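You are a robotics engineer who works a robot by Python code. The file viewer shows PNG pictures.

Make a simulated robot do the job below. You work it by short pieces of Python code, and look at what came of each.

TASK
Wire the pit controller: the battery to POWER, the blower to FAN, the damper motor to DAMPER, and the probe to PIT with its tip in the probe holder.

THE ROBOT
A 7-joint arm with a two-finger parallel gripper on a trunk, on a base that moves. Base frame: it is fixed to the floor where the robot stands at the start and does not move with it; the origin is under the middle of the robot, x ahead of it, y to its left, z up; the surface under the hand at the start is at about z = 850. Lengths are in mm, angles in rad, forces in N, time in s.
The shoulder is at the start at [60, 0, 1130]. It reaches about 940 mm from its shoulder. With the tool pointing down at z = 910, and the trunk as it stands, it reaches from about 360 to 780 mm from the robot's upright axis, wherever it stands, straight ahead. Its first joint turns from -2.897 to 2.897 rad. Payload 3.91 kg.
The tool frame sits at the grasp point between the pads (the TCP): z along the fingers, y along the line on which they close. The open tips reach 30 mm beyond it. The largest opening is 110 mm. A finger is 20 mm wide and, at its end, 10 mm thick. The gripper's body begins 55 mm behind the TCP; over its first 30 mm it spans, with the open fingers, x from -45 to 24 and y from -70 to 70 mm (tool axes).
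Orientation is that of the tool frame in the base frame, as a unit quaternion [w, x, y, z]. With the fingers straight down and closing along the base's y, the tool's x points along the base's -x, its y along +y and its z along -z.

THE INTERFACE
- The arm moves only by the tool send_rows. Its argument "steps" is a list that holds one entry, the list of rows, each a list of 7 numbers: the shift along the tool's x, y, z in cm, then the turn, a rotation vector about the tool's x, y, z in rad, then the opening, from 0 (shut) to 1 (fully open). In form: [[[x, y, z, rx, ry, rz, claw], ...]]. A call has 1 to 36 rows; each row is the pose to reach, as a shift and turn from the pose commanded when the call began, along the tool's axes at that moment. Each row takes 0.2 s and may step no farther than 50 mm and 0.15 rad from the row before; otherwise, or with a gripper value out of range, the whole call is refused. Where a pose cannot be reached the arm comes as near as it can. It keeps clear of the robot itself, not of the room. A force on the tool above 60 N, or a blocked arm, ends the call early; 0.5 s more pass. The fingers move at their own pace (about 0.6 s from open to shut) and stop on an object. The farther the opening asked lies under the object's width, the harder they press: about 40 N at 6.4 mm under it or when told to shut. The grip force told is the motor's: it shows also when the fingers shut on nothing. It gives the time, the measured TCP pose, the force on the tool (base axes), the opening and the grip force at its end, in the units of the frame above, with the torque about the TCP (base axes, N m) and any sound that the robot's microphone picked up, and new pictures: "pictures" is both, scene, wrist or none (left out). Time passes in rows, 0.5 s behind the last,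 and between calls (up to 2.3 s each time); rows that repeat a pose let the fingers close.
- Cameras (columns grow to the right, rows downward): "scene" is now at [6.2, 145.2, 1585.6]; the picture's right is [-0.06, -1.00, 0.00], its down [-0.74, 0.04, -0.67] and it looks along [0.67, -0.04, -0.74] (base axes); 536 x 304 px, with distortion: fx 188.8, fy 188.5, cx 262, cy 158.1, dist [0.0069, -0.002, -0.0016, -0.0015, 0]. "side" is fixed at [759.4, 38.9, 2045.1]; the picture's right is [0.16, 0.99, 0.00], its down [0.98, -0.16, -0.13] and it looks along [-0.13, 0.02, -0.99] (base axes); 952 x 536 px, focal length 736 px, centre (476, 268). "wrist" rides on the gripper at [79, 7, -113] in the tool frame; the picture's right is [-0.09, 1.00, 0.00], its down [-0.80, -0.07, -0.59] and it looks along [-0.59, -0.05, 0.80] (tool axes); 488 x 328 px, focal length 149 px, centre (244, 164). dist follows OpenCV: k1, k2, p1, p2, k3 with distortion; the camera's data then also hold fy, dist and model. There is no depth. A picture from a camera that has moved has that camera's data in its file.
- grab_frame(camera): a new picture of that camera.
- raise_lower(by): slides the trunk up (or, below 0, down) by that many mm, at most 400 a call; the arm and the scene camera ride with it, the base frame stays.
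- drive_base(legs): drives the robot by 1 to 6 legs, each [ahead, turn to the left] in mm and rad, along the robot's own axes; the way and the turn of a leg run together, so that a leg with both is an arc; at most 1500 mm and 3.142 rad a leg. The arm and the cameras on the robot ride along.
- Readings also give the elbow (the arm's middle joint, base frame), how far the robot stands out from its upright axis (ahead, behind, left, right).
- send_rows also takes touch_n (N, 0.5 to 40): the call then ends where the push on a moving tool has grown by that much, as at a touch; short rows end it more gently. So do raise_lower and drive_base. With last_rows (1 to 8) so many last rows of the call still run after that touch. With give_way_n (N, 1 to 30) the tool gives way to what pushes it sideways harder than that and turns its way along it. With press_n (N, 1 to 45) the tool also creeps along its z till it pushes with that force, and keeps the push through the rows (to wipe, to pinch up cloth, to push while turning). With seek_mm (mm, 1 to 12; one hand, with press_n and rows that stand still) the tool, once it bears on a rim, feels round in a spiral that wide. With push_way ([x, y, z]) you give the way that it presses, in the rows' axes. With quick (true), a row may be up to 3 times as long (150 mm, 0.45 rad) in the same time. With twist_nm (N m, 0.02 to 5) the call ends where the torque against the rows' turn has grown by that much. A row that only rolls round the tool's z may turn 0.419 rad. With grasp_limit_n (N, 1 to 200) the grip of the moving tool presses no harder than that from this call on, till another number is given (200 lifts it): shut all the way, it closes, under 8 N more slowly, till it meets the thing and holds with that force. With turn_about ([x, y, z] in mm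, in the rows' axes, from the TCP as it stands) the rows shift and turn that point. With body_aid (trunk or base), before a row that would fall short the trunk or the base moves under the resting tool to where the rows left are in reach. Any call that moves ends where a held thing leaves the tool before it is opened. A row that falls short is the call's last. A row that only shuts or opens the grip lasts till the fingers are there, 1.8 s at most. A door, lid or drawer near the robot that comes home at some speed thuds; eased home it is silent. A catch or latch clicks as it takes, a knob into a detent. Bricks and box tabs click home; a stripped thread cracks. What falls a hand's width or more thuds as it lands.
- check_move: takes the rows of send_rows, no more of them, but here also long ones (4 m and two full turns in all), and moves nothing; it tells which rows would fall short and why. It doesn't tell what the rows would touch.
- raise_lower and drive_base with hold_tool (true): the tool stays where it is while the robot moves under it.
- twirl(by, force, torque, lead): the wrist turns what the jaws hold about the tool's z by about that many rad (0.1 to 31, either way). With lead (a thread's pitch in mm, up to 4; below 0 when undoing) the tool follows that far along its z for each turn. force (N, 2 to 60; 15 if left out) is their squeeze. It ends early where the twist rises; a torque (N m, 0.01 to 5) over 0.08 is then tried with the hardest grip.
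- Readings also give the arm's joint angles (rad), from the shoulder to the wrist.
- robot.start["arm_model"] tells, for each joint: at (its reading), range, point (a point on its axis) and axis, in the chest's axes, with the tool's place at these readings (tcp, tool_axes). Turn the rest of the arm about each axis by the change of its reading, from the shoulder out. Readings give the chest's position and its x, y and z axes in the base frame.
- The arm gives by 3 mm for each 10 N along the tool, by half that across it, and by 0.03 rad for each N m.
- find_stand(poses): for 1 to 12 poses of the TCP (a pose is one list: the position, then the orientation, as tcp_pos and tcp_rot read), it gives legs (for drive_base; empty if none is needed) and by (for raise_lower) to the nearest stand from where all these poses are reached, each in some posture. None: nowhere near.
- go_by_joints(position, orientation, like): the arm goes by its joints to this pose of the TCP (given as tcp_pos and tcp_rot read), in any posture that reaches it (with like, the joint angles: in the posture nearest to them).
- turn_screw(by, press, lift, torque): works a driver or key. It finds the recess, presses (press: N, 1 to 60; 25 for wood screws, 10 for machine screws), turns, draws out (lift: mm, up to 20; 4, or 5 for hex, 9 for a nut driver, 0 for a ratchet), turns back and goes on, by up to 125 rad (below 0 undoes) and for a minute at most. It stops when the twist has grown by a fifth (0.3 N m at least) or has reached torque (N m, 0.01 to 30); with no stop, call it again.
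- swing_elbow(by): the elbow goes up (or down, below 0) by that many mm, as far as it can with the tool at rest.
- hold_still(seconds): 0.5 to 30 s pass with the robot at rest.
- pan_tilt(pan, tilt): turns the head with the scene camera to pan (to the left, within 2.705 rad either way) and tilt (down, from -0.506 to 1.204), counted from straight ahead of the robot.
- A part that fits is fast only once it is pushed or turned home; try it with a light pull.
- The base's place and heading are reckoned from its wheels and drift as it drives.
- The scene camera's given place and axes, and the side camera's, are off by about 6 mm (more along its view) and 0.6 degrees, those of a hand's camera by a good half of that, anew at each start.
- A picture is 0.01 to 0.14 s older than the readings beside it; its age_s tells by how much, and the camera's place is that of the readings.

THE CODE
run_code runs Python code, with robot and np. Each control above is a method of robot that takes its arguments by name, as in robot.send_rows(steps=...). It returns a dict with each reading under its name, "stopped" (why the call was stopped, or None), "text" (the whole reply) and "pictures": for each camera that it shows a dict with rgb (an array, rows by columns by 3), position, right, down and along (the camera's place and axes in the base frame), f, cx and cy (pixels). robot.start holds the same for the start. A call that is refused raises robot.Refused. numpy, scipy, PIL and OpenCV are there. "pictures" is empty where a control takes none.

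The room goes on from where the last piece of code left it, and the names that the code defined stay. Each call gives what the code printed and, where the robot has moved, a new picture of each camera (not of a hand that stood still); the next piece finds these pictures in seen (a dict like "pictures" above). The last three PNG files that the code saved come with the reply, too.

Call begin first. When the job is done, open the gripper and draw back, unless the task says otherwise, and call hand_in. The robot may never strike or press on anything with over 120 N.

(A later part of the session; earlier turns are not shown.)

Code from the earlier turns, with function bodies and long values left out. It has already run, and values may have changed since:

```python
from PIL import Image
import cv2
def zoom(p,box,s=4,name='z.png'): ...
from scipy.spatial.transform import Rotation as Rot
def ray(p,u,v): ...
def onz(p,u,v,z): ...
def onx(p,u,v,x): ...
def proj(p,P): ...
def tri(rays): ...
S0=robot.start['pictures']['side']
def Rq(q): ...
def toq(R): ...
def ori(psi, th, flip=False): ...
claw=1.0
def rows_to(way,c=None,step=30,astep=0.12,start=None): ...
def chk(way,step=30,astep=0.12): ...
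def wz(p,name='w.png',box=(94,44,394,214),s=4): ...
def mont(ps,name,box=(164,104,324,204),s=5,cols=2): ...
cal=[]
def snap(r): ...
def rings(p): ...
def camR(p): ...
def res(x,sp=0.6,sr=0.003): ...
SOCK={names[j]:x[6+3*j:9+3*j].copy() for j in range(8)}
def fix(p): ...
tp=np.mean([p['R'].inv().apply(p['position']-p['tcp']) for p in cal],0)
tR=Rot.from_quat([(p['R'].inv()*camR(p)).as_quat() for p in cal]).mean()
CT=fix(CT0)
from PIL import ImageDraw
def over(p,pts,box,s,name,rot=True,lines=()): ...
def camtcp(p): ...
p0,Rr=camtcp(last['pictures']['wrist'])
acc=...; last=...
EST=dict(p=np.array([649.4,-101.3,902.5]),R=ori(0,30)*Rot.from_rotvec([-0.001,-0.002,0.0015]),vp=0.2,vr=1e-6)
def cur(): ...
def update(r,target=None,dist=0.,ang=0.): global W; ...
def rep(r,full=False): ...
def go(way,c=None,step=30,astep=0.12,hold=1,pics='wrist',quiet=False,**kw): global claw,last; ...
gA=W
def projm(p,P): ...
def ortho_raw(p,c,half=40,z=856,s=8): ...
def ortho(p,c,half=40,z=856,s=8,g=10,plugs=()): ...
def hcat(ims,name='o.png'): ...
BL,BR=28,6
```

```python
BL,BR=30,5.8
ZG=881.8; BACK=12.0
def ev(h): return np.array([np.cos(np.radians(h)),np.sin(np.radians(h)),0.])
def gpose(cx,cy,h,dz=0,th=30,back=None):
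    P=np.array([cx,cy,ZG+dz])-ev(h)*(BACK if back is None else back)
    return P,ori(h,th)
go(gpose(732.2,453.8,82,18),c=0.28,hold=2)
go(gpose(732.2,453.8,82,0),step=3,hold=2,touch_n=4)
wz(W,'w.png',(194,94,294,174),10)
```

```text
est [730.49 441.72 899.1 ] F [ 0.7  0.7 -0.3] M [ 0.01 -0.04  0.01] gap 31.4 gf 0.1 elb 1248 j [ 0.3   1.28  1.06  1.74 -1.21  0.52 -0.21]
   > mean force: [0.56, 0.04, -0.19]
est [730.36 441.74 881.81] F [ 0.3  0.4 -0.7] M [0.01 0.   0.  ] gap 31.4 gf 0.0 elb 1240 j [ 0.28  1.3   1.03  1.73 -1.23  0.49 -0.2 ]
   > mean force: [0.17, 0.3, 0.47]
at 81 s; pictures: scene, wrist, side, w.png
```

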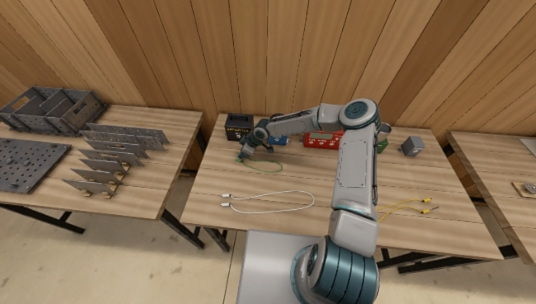

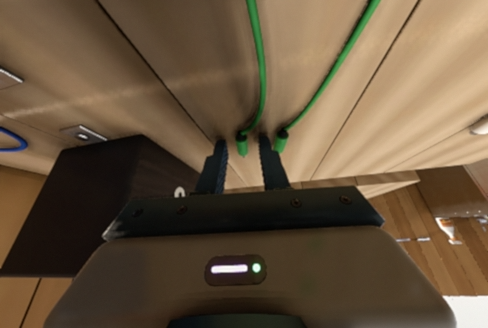

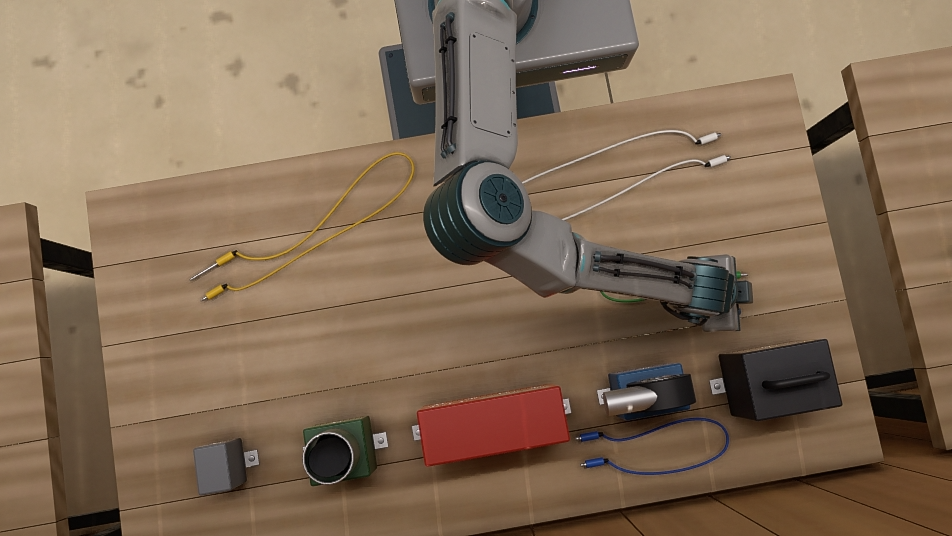

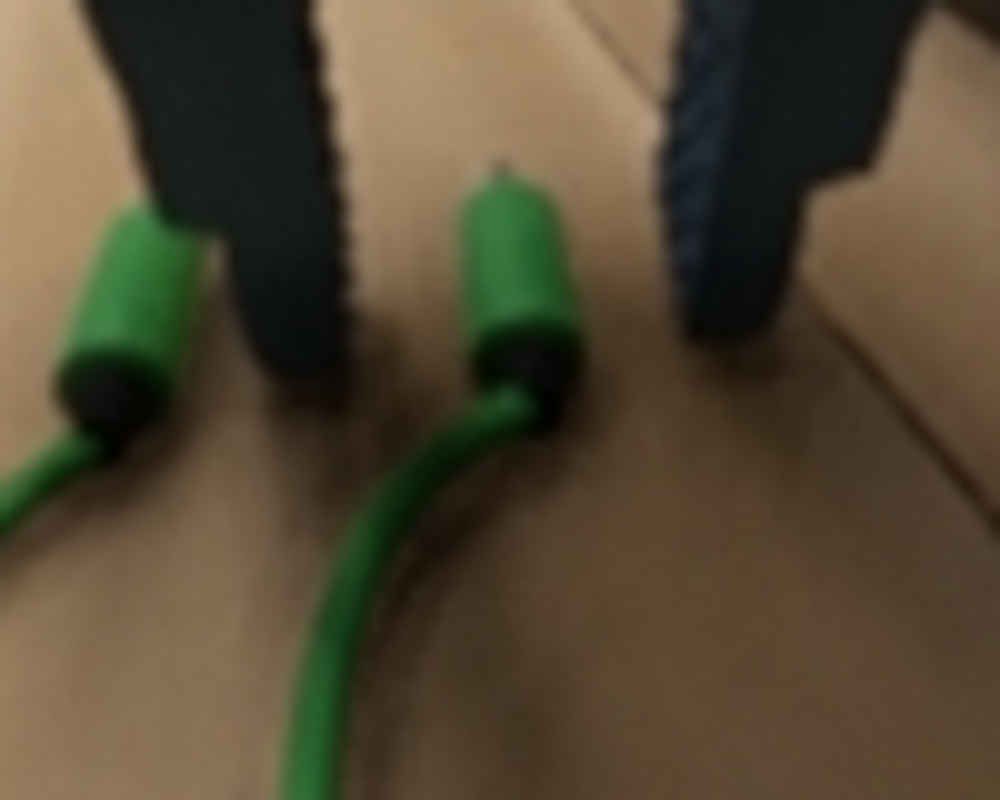

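```python
w0=W
def grip(c,n=4,**kw): return go((cur()[0],None),c=c,hold=n,**kw)
grip(0.0,5); w1=W
go((cur()[0]+[0,0,50],None),step=12,hold=2); w2=W
mont([w0,w1,w2],'m.png',box=(214,114,274,174),s=9,cols=3)
```

```text
est [730.3  441.66 881.76] F [ 0.   0.6 -0.1] M [-0.01  0.02 -0.02] gap 10.4 gf 39.8 elb 1240 j [ 0.28  1.3   1.03  1.73 -1.23  0.49 -0.2 ]
   > mean force: [0.06, 0.06, -0.12]
est [730.11 441.61 931.34] F [-0.1 -0.4 -0.4] M [-0.02  0.01 -0.01] gap 10.4 gf 40.2 elb 1270 j [ 0.32  1.23  1.1   1.76 -1.15  0.55 -0.23]
   > mean force: [0.03, -0.12, -0.09]
at 84 s; pictures: scene, wrist, side, m.png
```

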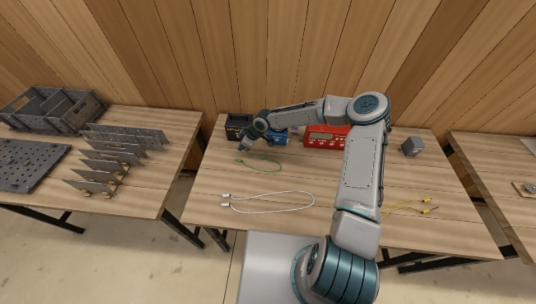

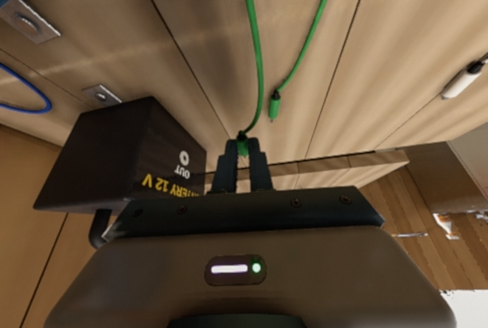

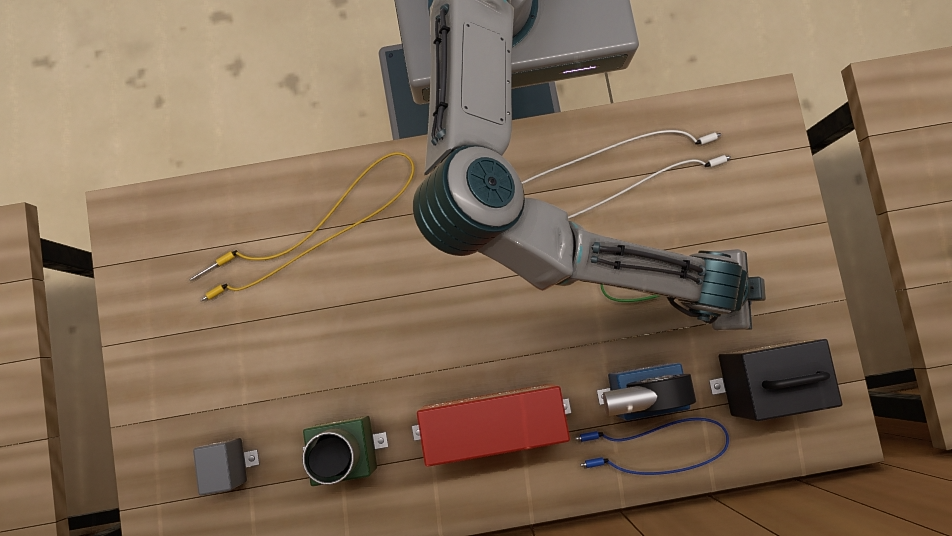

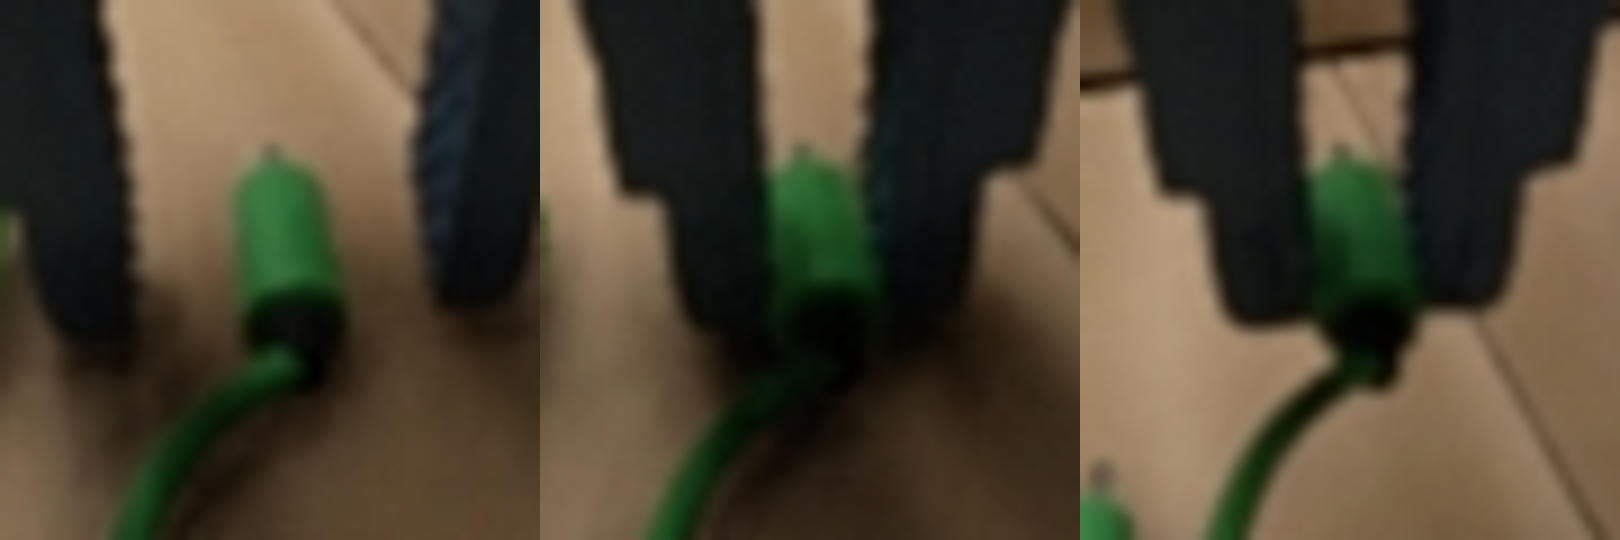

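```python
go([((730,400,960),ori(60,30)),((735,200,960),ori(10,30)),((730,50,950),ori(-20,30))],step=20,astep=0.1)
```

```text
est [731.41  48.73 949.03] F [-0.1 -0.2 -0.3] M [ 0.   -0.03  0.  ] gap 10.4 gf 40.3 elb 1401 j [ 0.79  0.81  0.8   2.2  -2.01  0.63  1.96]
at 89 s; pictures: scene, wrist, side
```

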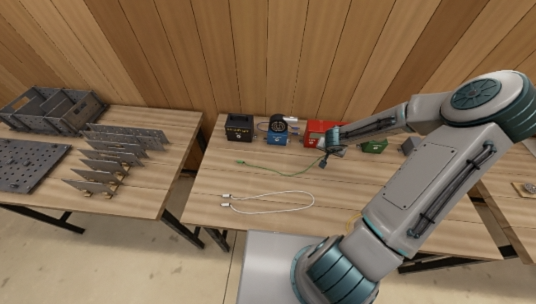

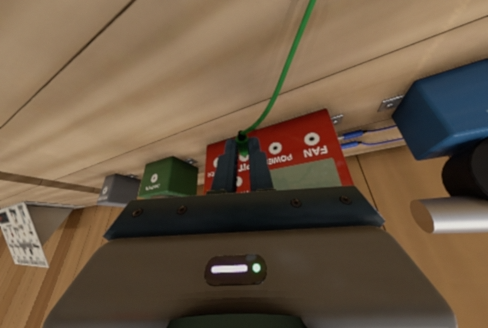

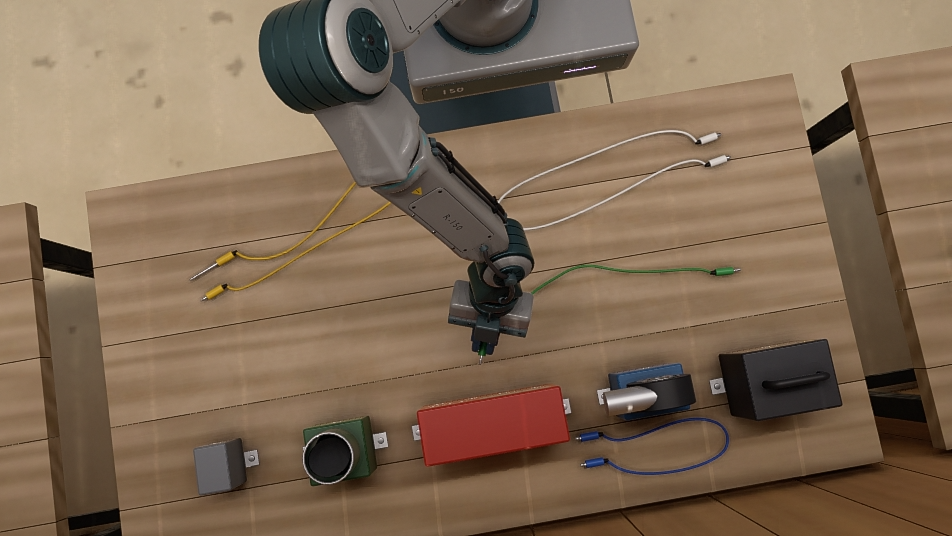

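```python
way=[((725,-200,940),ori(-35,30)),((715,-400,915),ori(-45,30))]
chk(way)
go(way,step=20,astep=0.1)
```

```text
every row is in reach
est [ 716.11 -397.34  914.05] F [-0.1  0.2 -0.1] M [ 0.   -0.01 -0.02] gap 10.4 gf 40.0 elb 1290 j [ 1.22  1.13  0.63  1.38 -1.24  0.44  0.8 ]
at 94 s; pictures: scene, wrist, side
```

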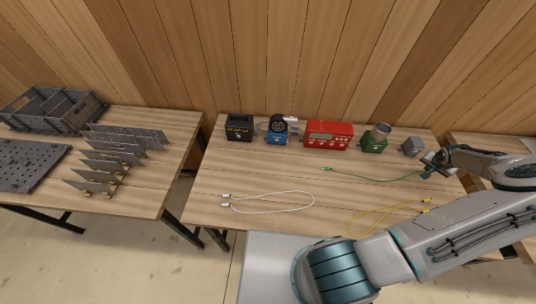

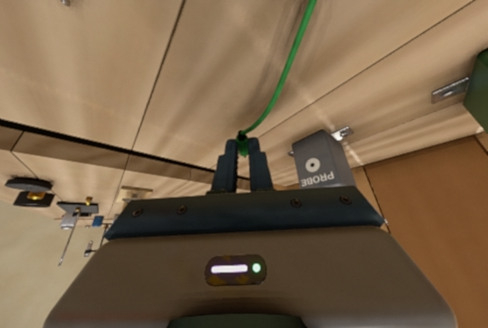

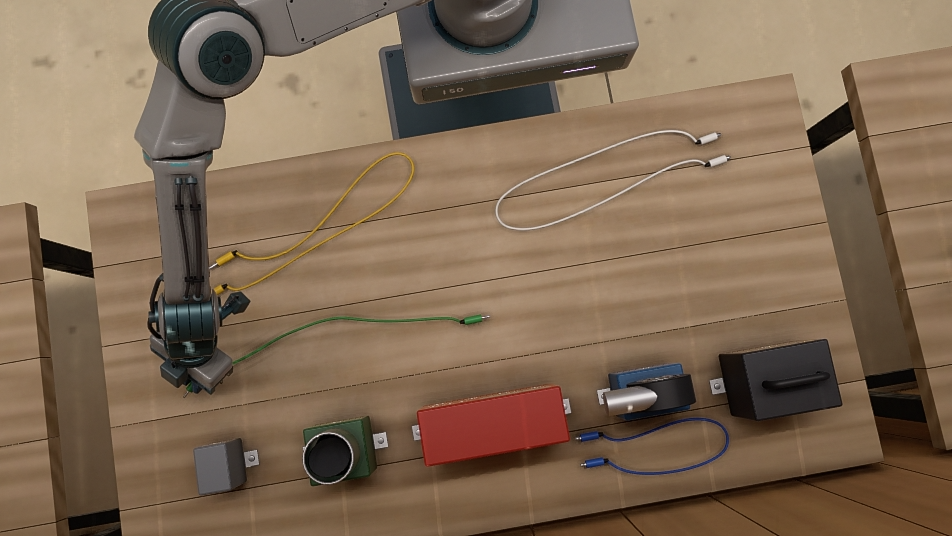

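```python
go([((705,-465,905),ori(-50,30)),((715,-400,900),ori(-35,30)),((715,-400,888),None)],step=15,astep=0.1)
go(((715,-400,882),None),step=2,touch_n=3)
grip(0.28,4)
go((cur()[0]+[0,0,70],None),step=15)
```

```text
est [ 715.49 -401.17  887.61] F [0.5 0.  0.4] M [-0.01  0.01  0.01] gap 10.7 gf 39.9 elb 1258 j [ 1.29  1.23  0.72  1.32 -1.19  0.43  0.5 ]
est [ 715.09 -400.94  882.25] F [-0.1  0.   1. ] M [ 0.    0.   -0.02] gap 10.7 gf 39.3 elb 1257 j [ 1.28  1.24  0.71  1.32 -1.2   0.42  0.51]
est [ 715.15 -401.5   882.34] F [0.1 0.2 0.2] M [-0.02  0.    0.  ] gap 30.3 gf 0.0 elb 1253 j [ 1.28  1.24  0.71  1.32 -1.2   0.42  0.51]
   > mean force: [-0.14, -0.11, 0.37]
est [ 715.69 -401.25  952.08] F [-1.2  0.3  0.5] M [ 0.    0.02 -0.02] gap 30.3 gf 0.1 elb 1296 j [ 1.33  1.14  0.8   1.36 -1.13  0.52  0.45]
at 101 s; pictures: scene, wrist, side
```

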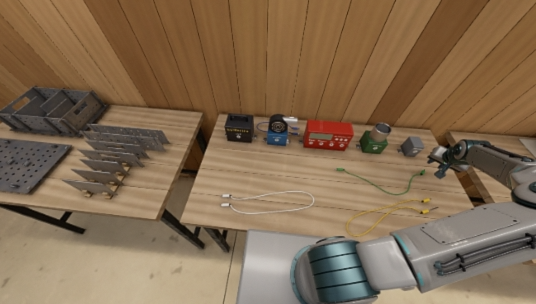

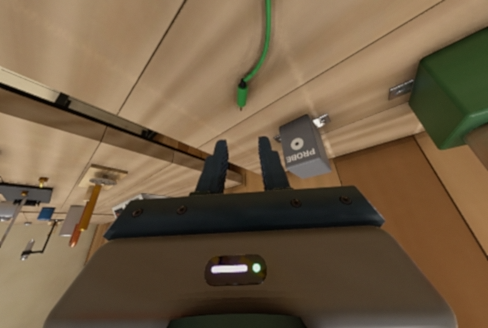

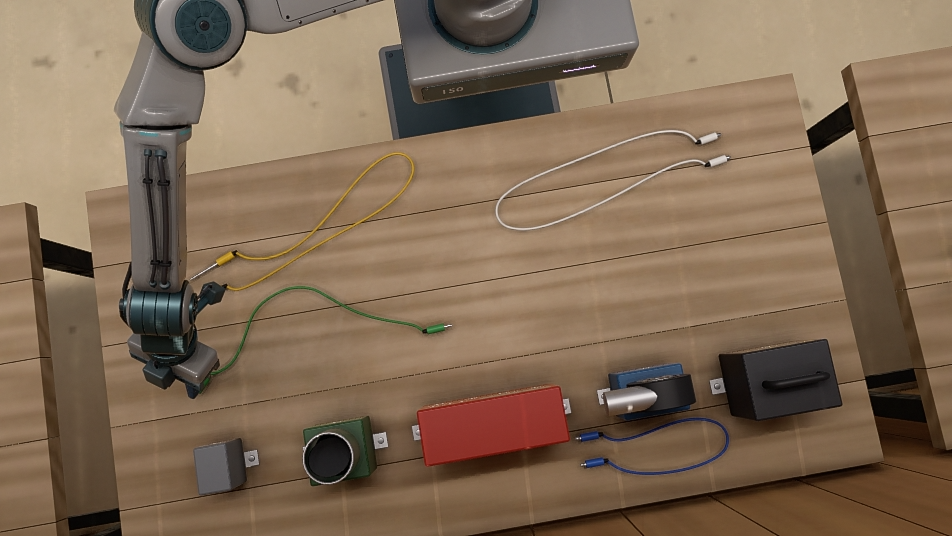

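```python
way=[((660,-100,1020),ori(0,30)),((600,300,1020),ori(60,30)),((510,450,960),ori(98,30))]
chk(way,step=35)
go(way,step=35,c=0.35)
go(((507,455,912),ori(98,30)),hold=2)
hcat([ortho(W,(483,472),45,s=7),ortho(S0,(477,484),45,s=7)])
```

```text
every row is in reach
est [510.82 450.31 960.69] F [ 0.  -0.6 -0.2] M [ 0.01  0.   -0.03] gap 38.3 gf 0.1 elb 1363 j [ 0.27  0.96  1.11  2.32 -1.54  0.33  0.28]
est [507.46 455.5  912.13] F [-1.4  0.3 -0.2] M [ 0.   -0.01 -0.02] gap 38.3 gf 0.1 elb 1318 j [ 0.2   1.08  1.01  2.29 -1.84  0.35  0.52]
   > mean force: [-0.21, 0.26, -0.41]
at 108 s; pictures: scene, wrist, side, o.png
```

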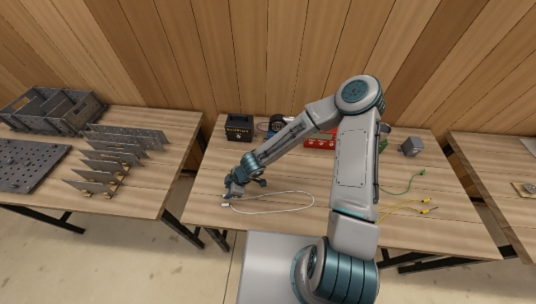

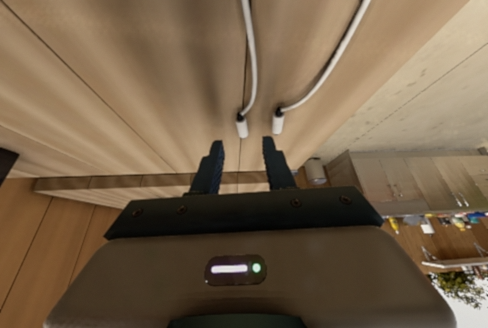

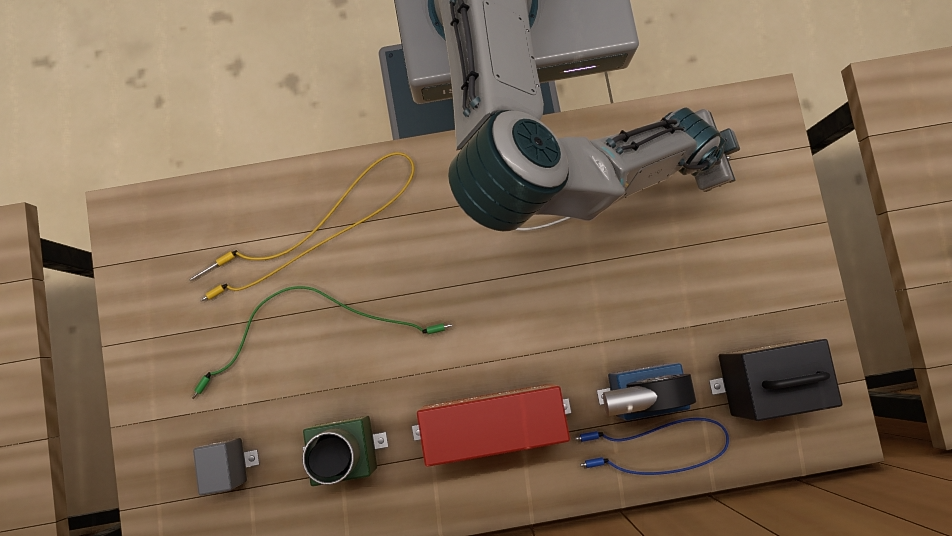

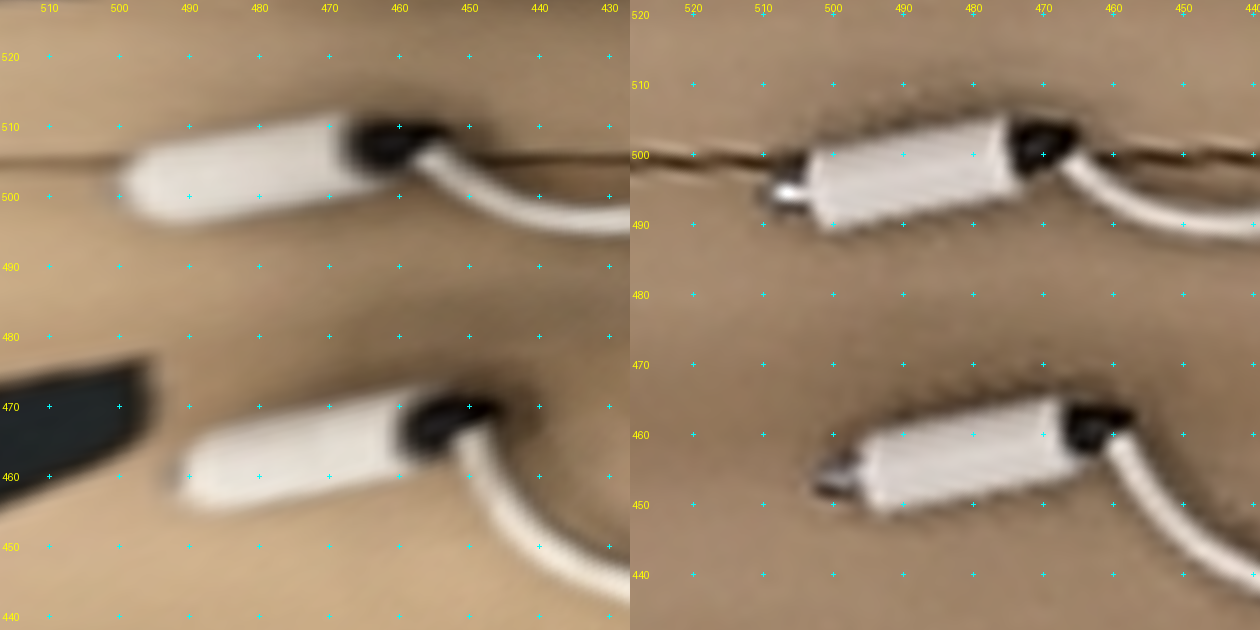

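```python
def pick(cx,cy,h,op=0.28,lift=50,back=None,th=30,zg=0):
    global w0,w1,w2
    go(gpose(cx,cy,h,16,th,back),c=op,hold=2,quiet=True)
    r=go(gpose(cx,cy,h,zg,th,back),step=3,hold=2,touch_n=4); w0=W
    if r['stopped']: 
        wz(W,'w.png',(194,94,294,174),10); return
    grip(0.0,5); w1=W
    go((cur()[0]+[0,0,lift],None),step=12,hold=2); w2=W
    mont([w0,w1,w2],'m.png',box=(214,114,274,174),s=9,cols=3)
pick(504.3,477,100.5)
```

```text
est [506.28 464.52 881.65] F [ 0.5 -0.7  0.3] M [ 0.    0.02 -0.02] gap 30.4 gf 0.1 elb 1288 j [ 0.16  1.16  0.97  2.25 -1.92  0.36  0.5 ]
   > mean force: [-0.09, 0.11, -0.1]
est [506.23 464.31 881.7 ] F [0.9 0.4 0.3] M [-0.03  0.04  0.01] gap 11.0 gf 40.4 elb 1288 j [ 0.16  1.16  0.97  2.25 -1.92  0.36  0.5 ]
   > mean force: [-0.02, 0.06, 0.03]
est [506.13 464.11 932.16] F [ 0.  -0.3  0. ] M [ 0.01 -0.02  0.03] gap 11.0 gf 39.9 elb 1355 j [ 0.15  0.98  0.99  2.28 -1.62  0.27  0.33]
   > mean force: [0.03, -0.03, -0.23]
at 114 s; pictures: scene, wrist, side, m.png
```

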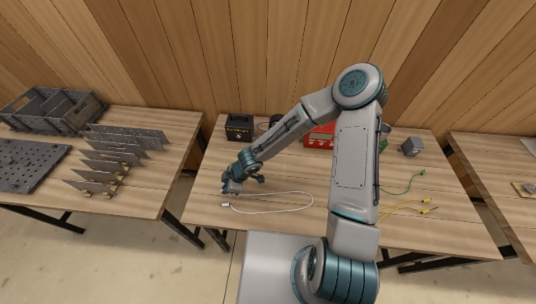

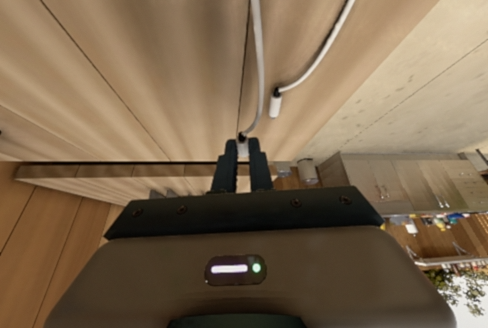

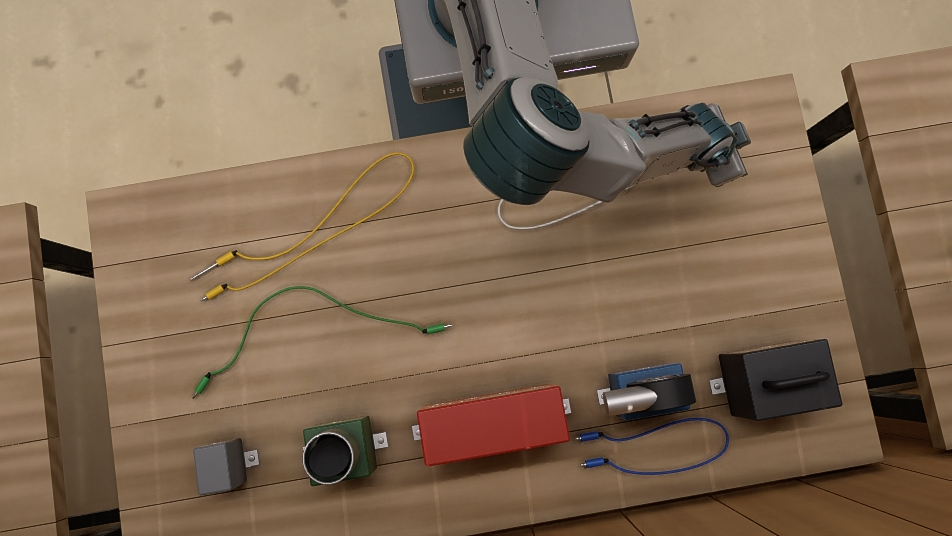

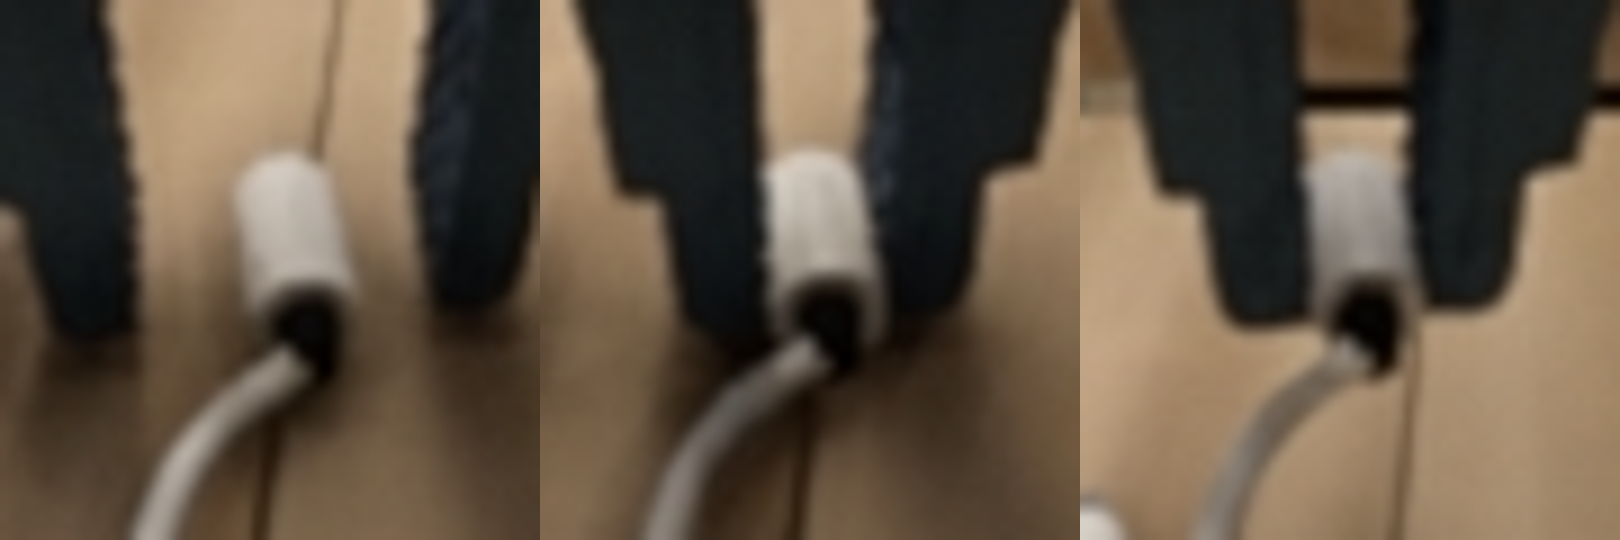

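```python
HD=0.37
def ipose(name,gap,tipL,dz=25.7,dy=0,ahead=28):
    return SOCK[name]-ev(HD)*(ahead+tipL+gap)+[0,dy,dz],ori(HD,30)
P,R=ipose('BAT',20,8.5)
go([((600,470,950),ori(50,30)),((700,480,935),R),(P,R)],step=20,astep=0.1,hold=2)
go((P,R),hold=2)
def hole(p,name):
    u0,v0=proj(p,SOCK[name]); lum=p['rgb'].astype(float).mean(2)
    u,v=u0,v0
    yy,xx=np.indices(lum.shape); xx=xx+.5; yy=yy+.5
    for it in range(8):
        m=np.hypot(xx-u,yy-v)<3.6
        top=np.percentile(lum[m],85); w=np.clip(top-lum-8,0,None)*m
        u,v=(w*xx).sum()/w.sum(),(w*yy).sum()/w.sum()
    Q=onx(p,u,v,SOCK[name][0]); print('hole px',round(u,1),round(v,1),'pred',round(u0,1),round(v0,1),'diff mm',Q-SOCK[name]); return Q
def look(name,tipL,ahead=28,dz=25.7):
    Q=hole(W,name); p,R=cur(); e=R.apply(ori(0,30).inv().apply([1,0,0])); up=R.apply(ori(0,30).inv().apply([0,0,1]))
    tip=p+e*(ahead+tipL)-up*dz; print('tip',tip,'tip-hole',tip-Q)
    a=over(W,[proj(W,Q),proj(W,tip),proj(W,tip-e*tipL+up*6),proj(W,tip-e*(tipL+30))],(214,124,274,184),10,None)
    S=robot.grab_frame(camera='side')['pictures']['side']
    b=ortho(S,(SOCK[name][0]-25,SOCK[name][1]+5),40,z=894,s=7.5)
    hcat([a,b]); return Q
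Q=look('BAT',8.5)
```

```text
est [760.01 479.94 919.03] F [-0.4  0.1  0.5] M [ 0.03 -0.02  0.02] gap 10.9 gf 40.1 elb 1257 j [-0.01  1.26  1.06  1.66 -1.85  1.1   1.79]
   > mean force: [0.29, 0.06, -0.07]
est [759.16 479.73 919.32] F [-0.6  0.1 -0.2] M [-0.02 -0.03  0.01] gap 10.9 gf 40.4 elb 1256 j [-0.01  1.26  1.06  1.66 -1.85  1.11  1.79]
   > mean force: [0.24, 0.0, -0.13]
hole px 244.5 163.3 pred 245.3 163.5 diff mm [ 0.   -1.03 -0.35]
tip [795.68 480.02 893.65] tip-hole [-20.28   1.16   0.49]
at 120 s; pictures: scene, wrist, side, o.png
```

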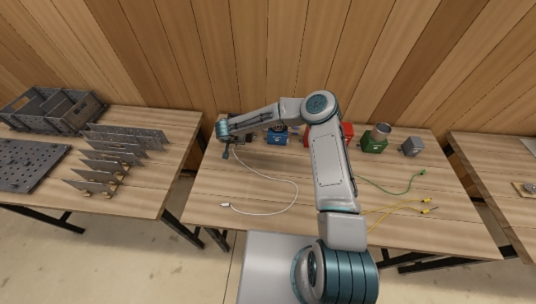

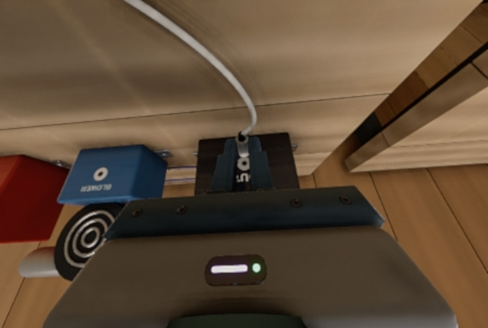

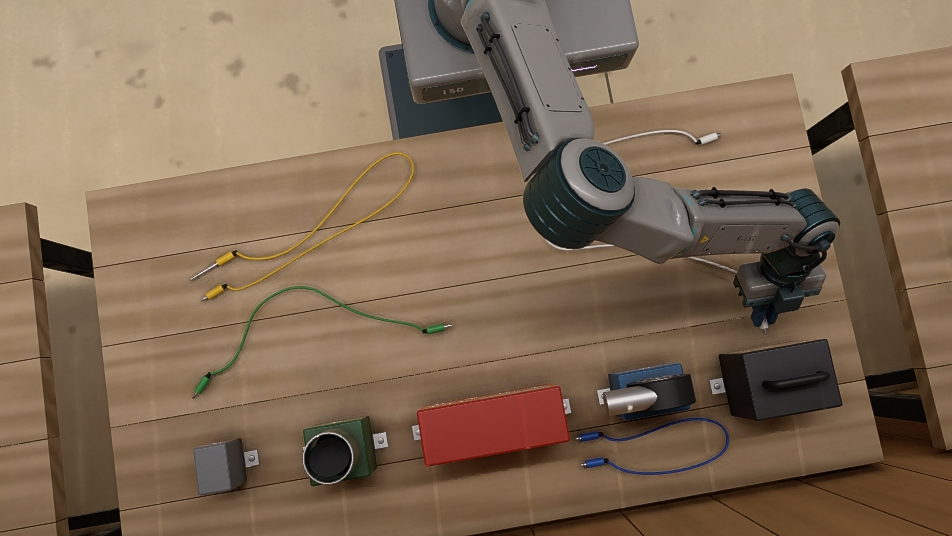

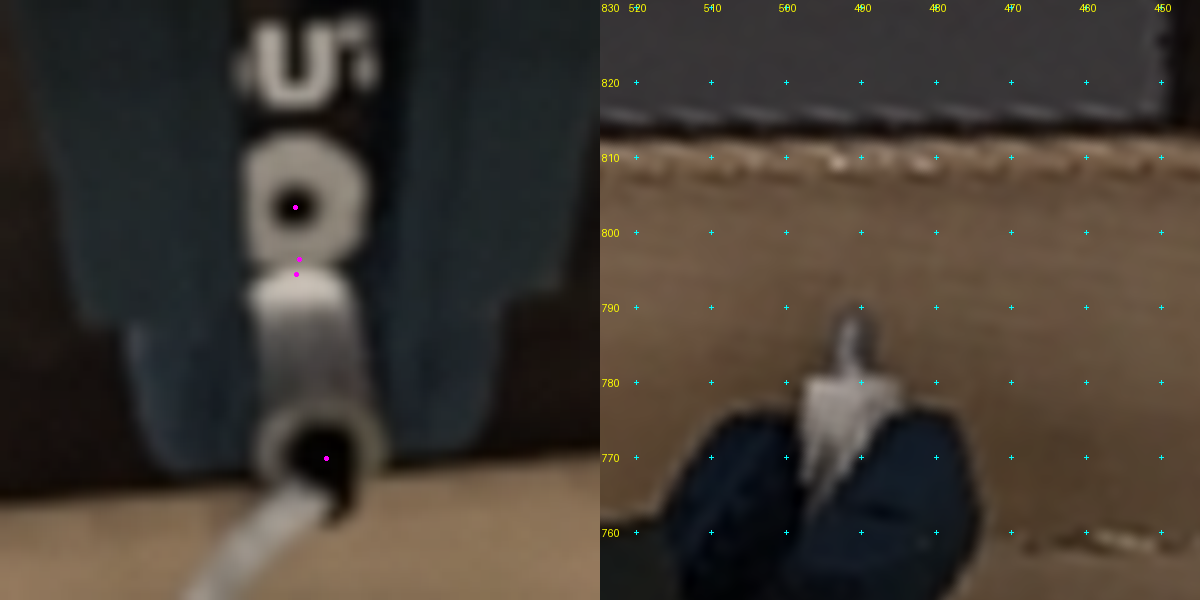

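```python
P,R=ipose('BAT',4,9,dy=-1.0)
go((P,R),step=8,hold=2)
P,R=ipose('BAT',-11,9,dy=-1.0)
r=go((P,R),step=1,touch_n=4,hold=0)
print('tip depth',cur()[0][0]+37-SOCK['BAT'][0])
wz(W,'w.png',(214,124,274,184),10)
```

```text
est [775.11 478.77 919.43] F [-0.4 -1.3 -0.3] M [-0.02  0.   -0.01] gap 10.9 gf 40.2 elb 1250 j [-0.01  1.27  1.07  1.61 -1.84  1.1   1.74]
   > mean force: [0.1, -0.09, 0.45]
est [780.1  479.07 919.95] F [0.9 1.1 1. ] M [ 0.01 -0.04  0.01] gap 11.0 gf 39.5 elb 1252 j [-0.01  1.27  1.07  1.6  -1.84  1.1   1.73]
   > stopped in row 7: the force on the tool changed by as much as was asked; the commanded pose now lies on the row's line, as far along as the tool got
tip depth 1.1370682445788134
at 123 s; pictures: scene, wrist, side, w.png
```

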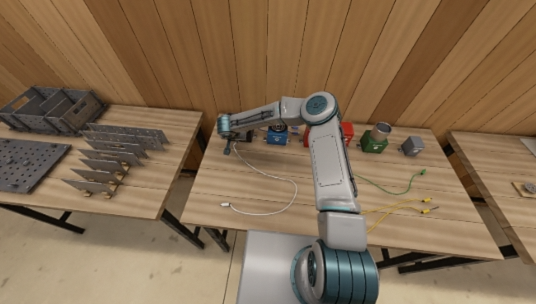

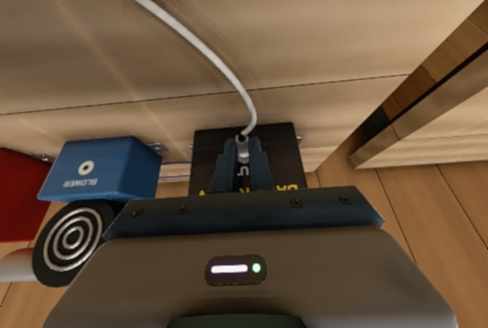

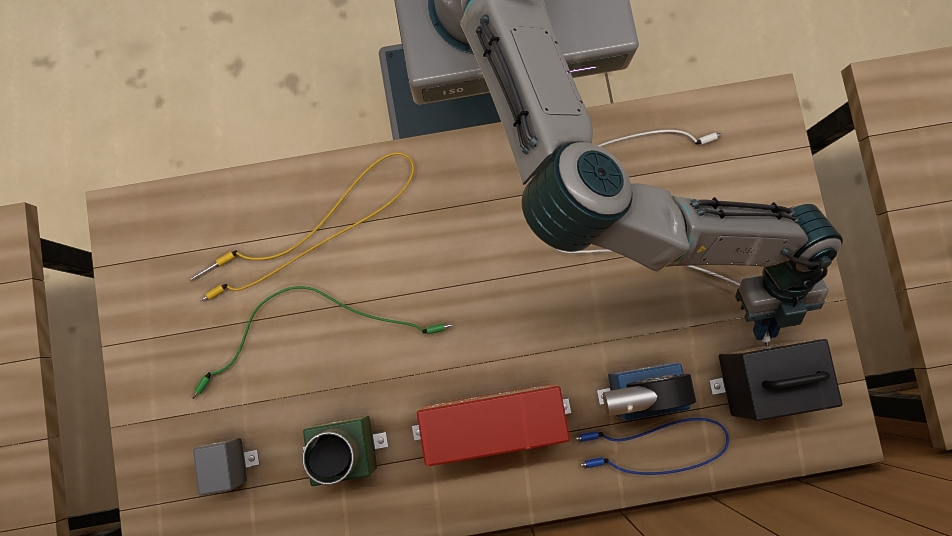

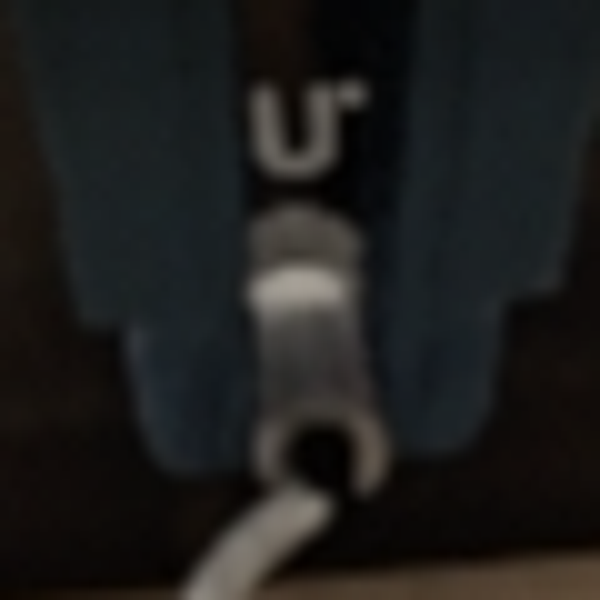

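```python
AX=[float(v) for v in ori(0,30).inv().apply([1,0,0])]
def seek(n=15,mm=3,rows=4):
    global last
    p0=cur()[0]
    last=robot.send_rows(steps=[[[0,0,0,0,0,0,claw]]*rows],press_n=n,seek_mm=mm,push_way=AX,pictures='wrist')
    update(last); rep(last); print('moved',cur()[0]-p0)
seek(15,3)
print('tip depth',cur()[0][0]+37-SOCK['BAT'][0])
def sview(name,half=30):
    S=robot.grab_frame(camera='side')['pictures']['side']
    a=over(W,[],(214,124,274,184),10,None)
    b=ortho(S,(SOCK[name][0]-25,SOCK[name][1]+5),half,z=894,s=300/half); hcat([a,b])
sview('BAT')
```

```text
est [789.2  479.69 923.67] F [-4.  -0.4  3.2] M [ 0.   -0.04  0.06] gap 10.9 gf 40.1 elb 1250 j [-0.01  1.28  1.08  1.52 -1.72  1.07  1.62]
   > mean force: [-7.95, 0.85, 1.16]
   > the tool went since the first touch: [7.8, -0.2, 2.4]
   > heard: snap
   > stopped in row 4: it sank and bears again, or is held from two sides; the commanded pose is now the measured one
moved [9.1  0.62 3.72]
tip depth 10.240596642177252
at 132 s; pictures: scene, wrist, side, o.png
```

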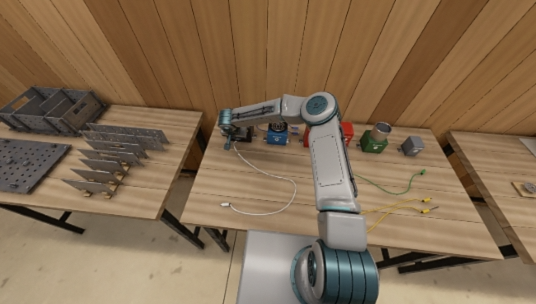

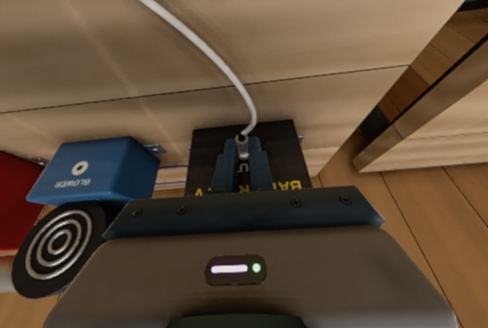

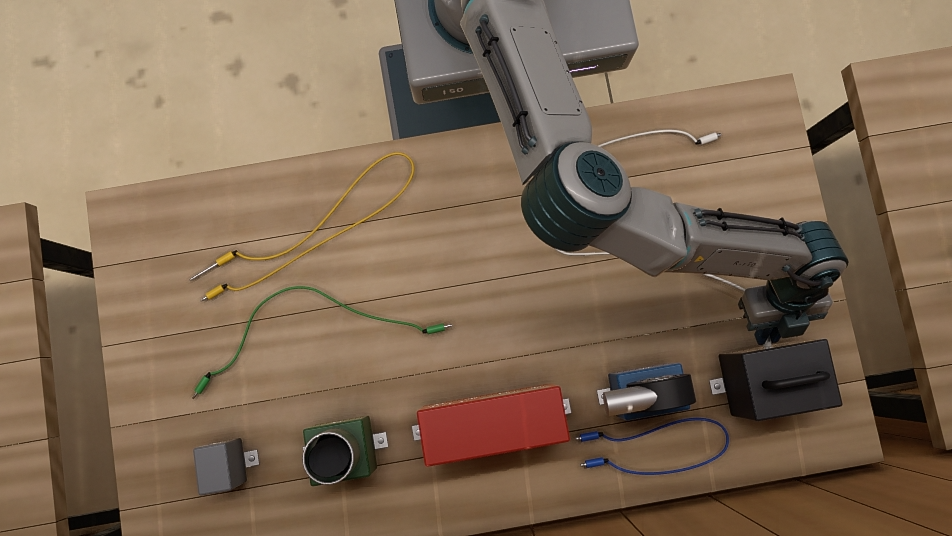

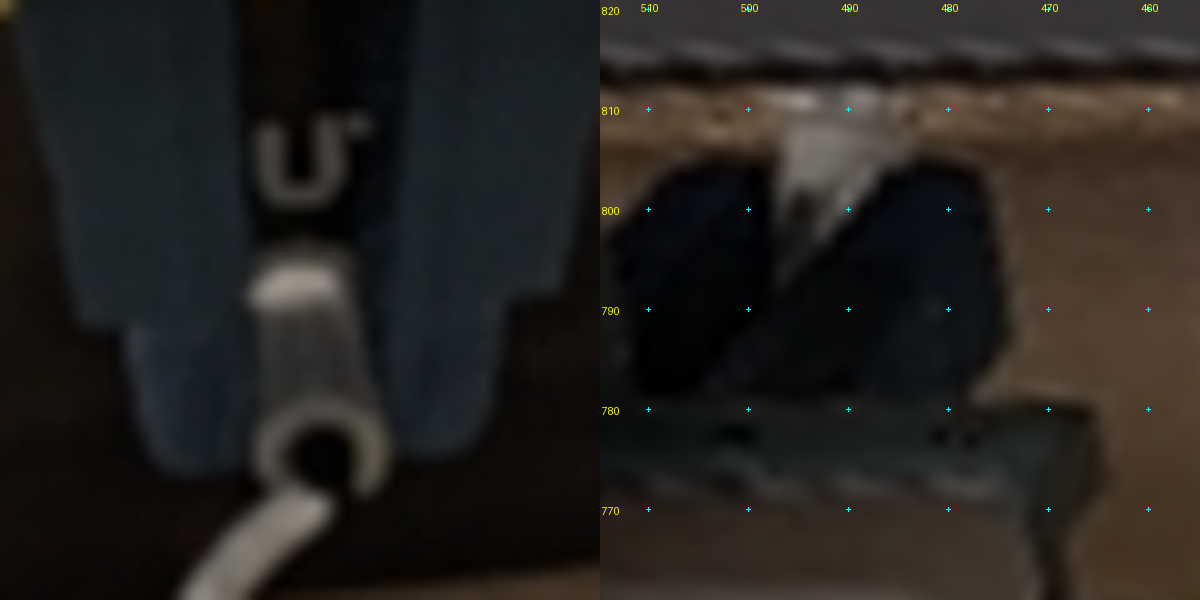

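```python
def plugpose(ahead=28,dz=25.7):
    p,R=cur(); Q=R*ori(0,30).inv()
    print('front',p+Q.apply([ahead,0,-dz]),'rot(deg) xyz',np.degrees(Q.as_rotvec()))
plugpose()
last=robot.hold_still(seconds=1); rep(last); print(last['tcp_pos'])
def step(d,**kw):
    return go((cur()[0]+np.array(d,float),None),step=1,hold=3,**kw)
for i in range(2):
    step([-0.6,0,0]); plugpose()
```

```text
front [815.18 480.11 895.93] rot(deg) xyz [0.9  4.33 0.  ]
est [789.2  479.69 923.67] F [-2.1 -1.5  3.3] M [-0.02 -0.07 -0.02] gap 10.9 gf 40.4 elb 1249 j [-0.01  1.27  1.07  1.52 -1.72  1.07  1.62]
   > mean force: [-2.1, -0.97, 2.57]
[789.5, 480.0, 923.3]
est [788.89 479.63 923.36] F [-0.4 -0.4  2.2] M [ 0.   -0.12 -0.02] gap 10.9 gf 40.3 elb 1249 j [-0.01  1.27  1.07  1.52 -1.72  1.07  1.63]
   > mean force: [-0.57, -0.39, 2.98]
front [814.93 479.99 895.67] rot(deg) xyz [ 0.82  4.22 -0.05]
est [788.62 479.62 923.25] F [-1.4 -0.6  2.8] M [-0.03 -0.09  0.01] gap 10.9 gf 40.1 elb 1249 j [-0.01  1.27  1.07  1.52 -1.72  1.07  1.63]
   > mean force: [-0.37, -0.35, 2.55]
front [814.68 479.95 895.58] rot(deg) xyz [ 0.79  4.18 -0.07]
at 135 s; pictures: scene, wrist, side
```

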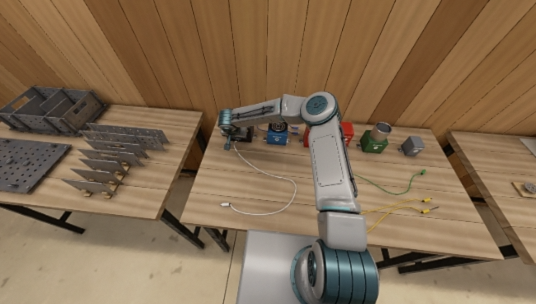

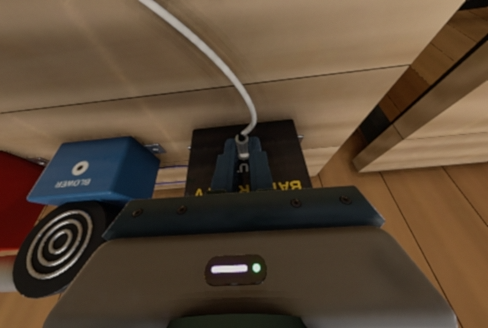

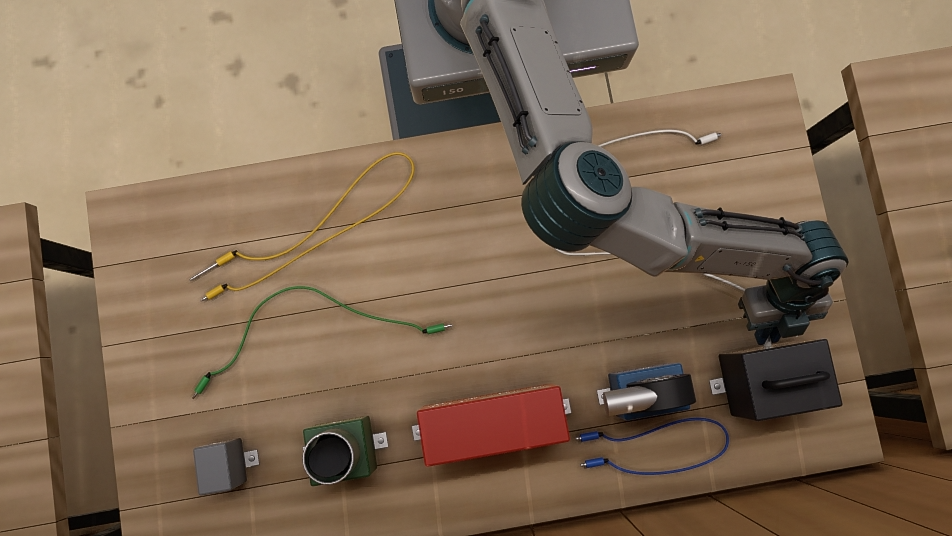

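```python
for i in range(3):
    r=step([-0.6,0,0.0]); plugpose()
    if r['mean force'][0]>2: break
```

```text
est [788.39 479.59 923.18] F [2.9 1.2 0.9] M [ 0.   -0.14  0.02] gap 10.9 gf 40.4 elb 1250 j [-0.01  1.27  1.07  1.53 -1.72  1.07  1.63]
   > mean force: [2.13, 0.49, 0.31]
front [814.45 479.93 895.52] rot(deg) xyz [ 0.8   4.16 -0.08]
at 136 s; pictures: scene, wrist, side
```

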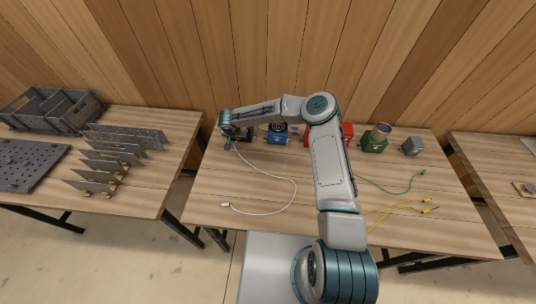

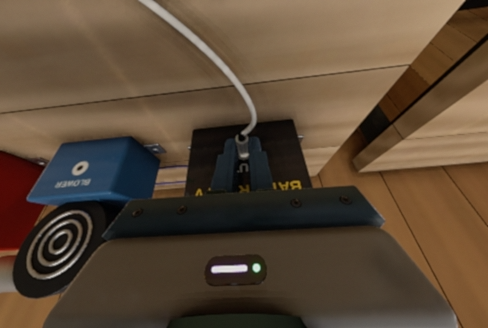

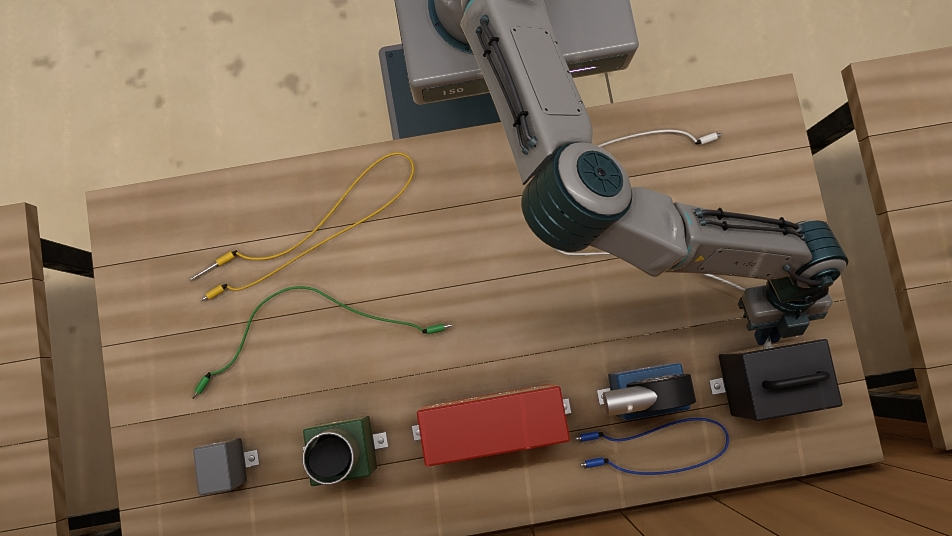

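```python
step([2.0,0,0]); step([-1.0,0,0])
def release(op=0.22):
    grip(op,4)
    p,R=cur(); go([(p+[-6,0,25],None),(p+[-45,0,55],ori(HD,30))],step=8,hold=2)
release()
S=robot.grab_frame(camera='side')['pictures']['side']
hcat([over(W,[],(204,94,284,174),7.5,None),ortho(S,(790,490),40,z=894,s=7.5)])
```

```text
est [790.05 479.39 923.18] F [-2.3 -0.6  2.1] M [-0.03 -0.05 -0.01] gap 10.9 gf 40.1 elb 1249 j [-0.01  1.27  1.07  1.52 -1.72  1.07  1.62]
   > mean force: [-2.47, -1.18, 1.66]
est [789.12 479.25 923.2 ] F [-2.6 -1.2  0.8] M [-0.07 -0.01 -0.05] gap 10.9 gf 39.7 elb 1249 j [-0.01  1.27  1.07  1.52 -1.71  1.07  1.62]
   > mean force: [-2.5, -1.19, 0.46]
est [789.55 479.22 923.43] F [ 0.6  0.  -0.1] M [ 0.   -0.01  0.  ] gap 24.3 gf 0.1 elb 1249 j [-0.01  1.27  1.07  1.52 -1.71  1.07  1.62]
   > mean force: [-0.64, -0.47, 0.01]
est [744.18 479.31 978.13] F [ 0.7 -0.3 -0.3] M [-0.05  0.01  0.02] gap 24.3 gf 0.1 elb 1305 j [ 0.01  1.13  1.11  1.72 -1.73  1.13  1.77]
   > mean force: [-0.54, -0.18, 0.14]
at 142 s; pictures: scene, wrist, side, o.png
```

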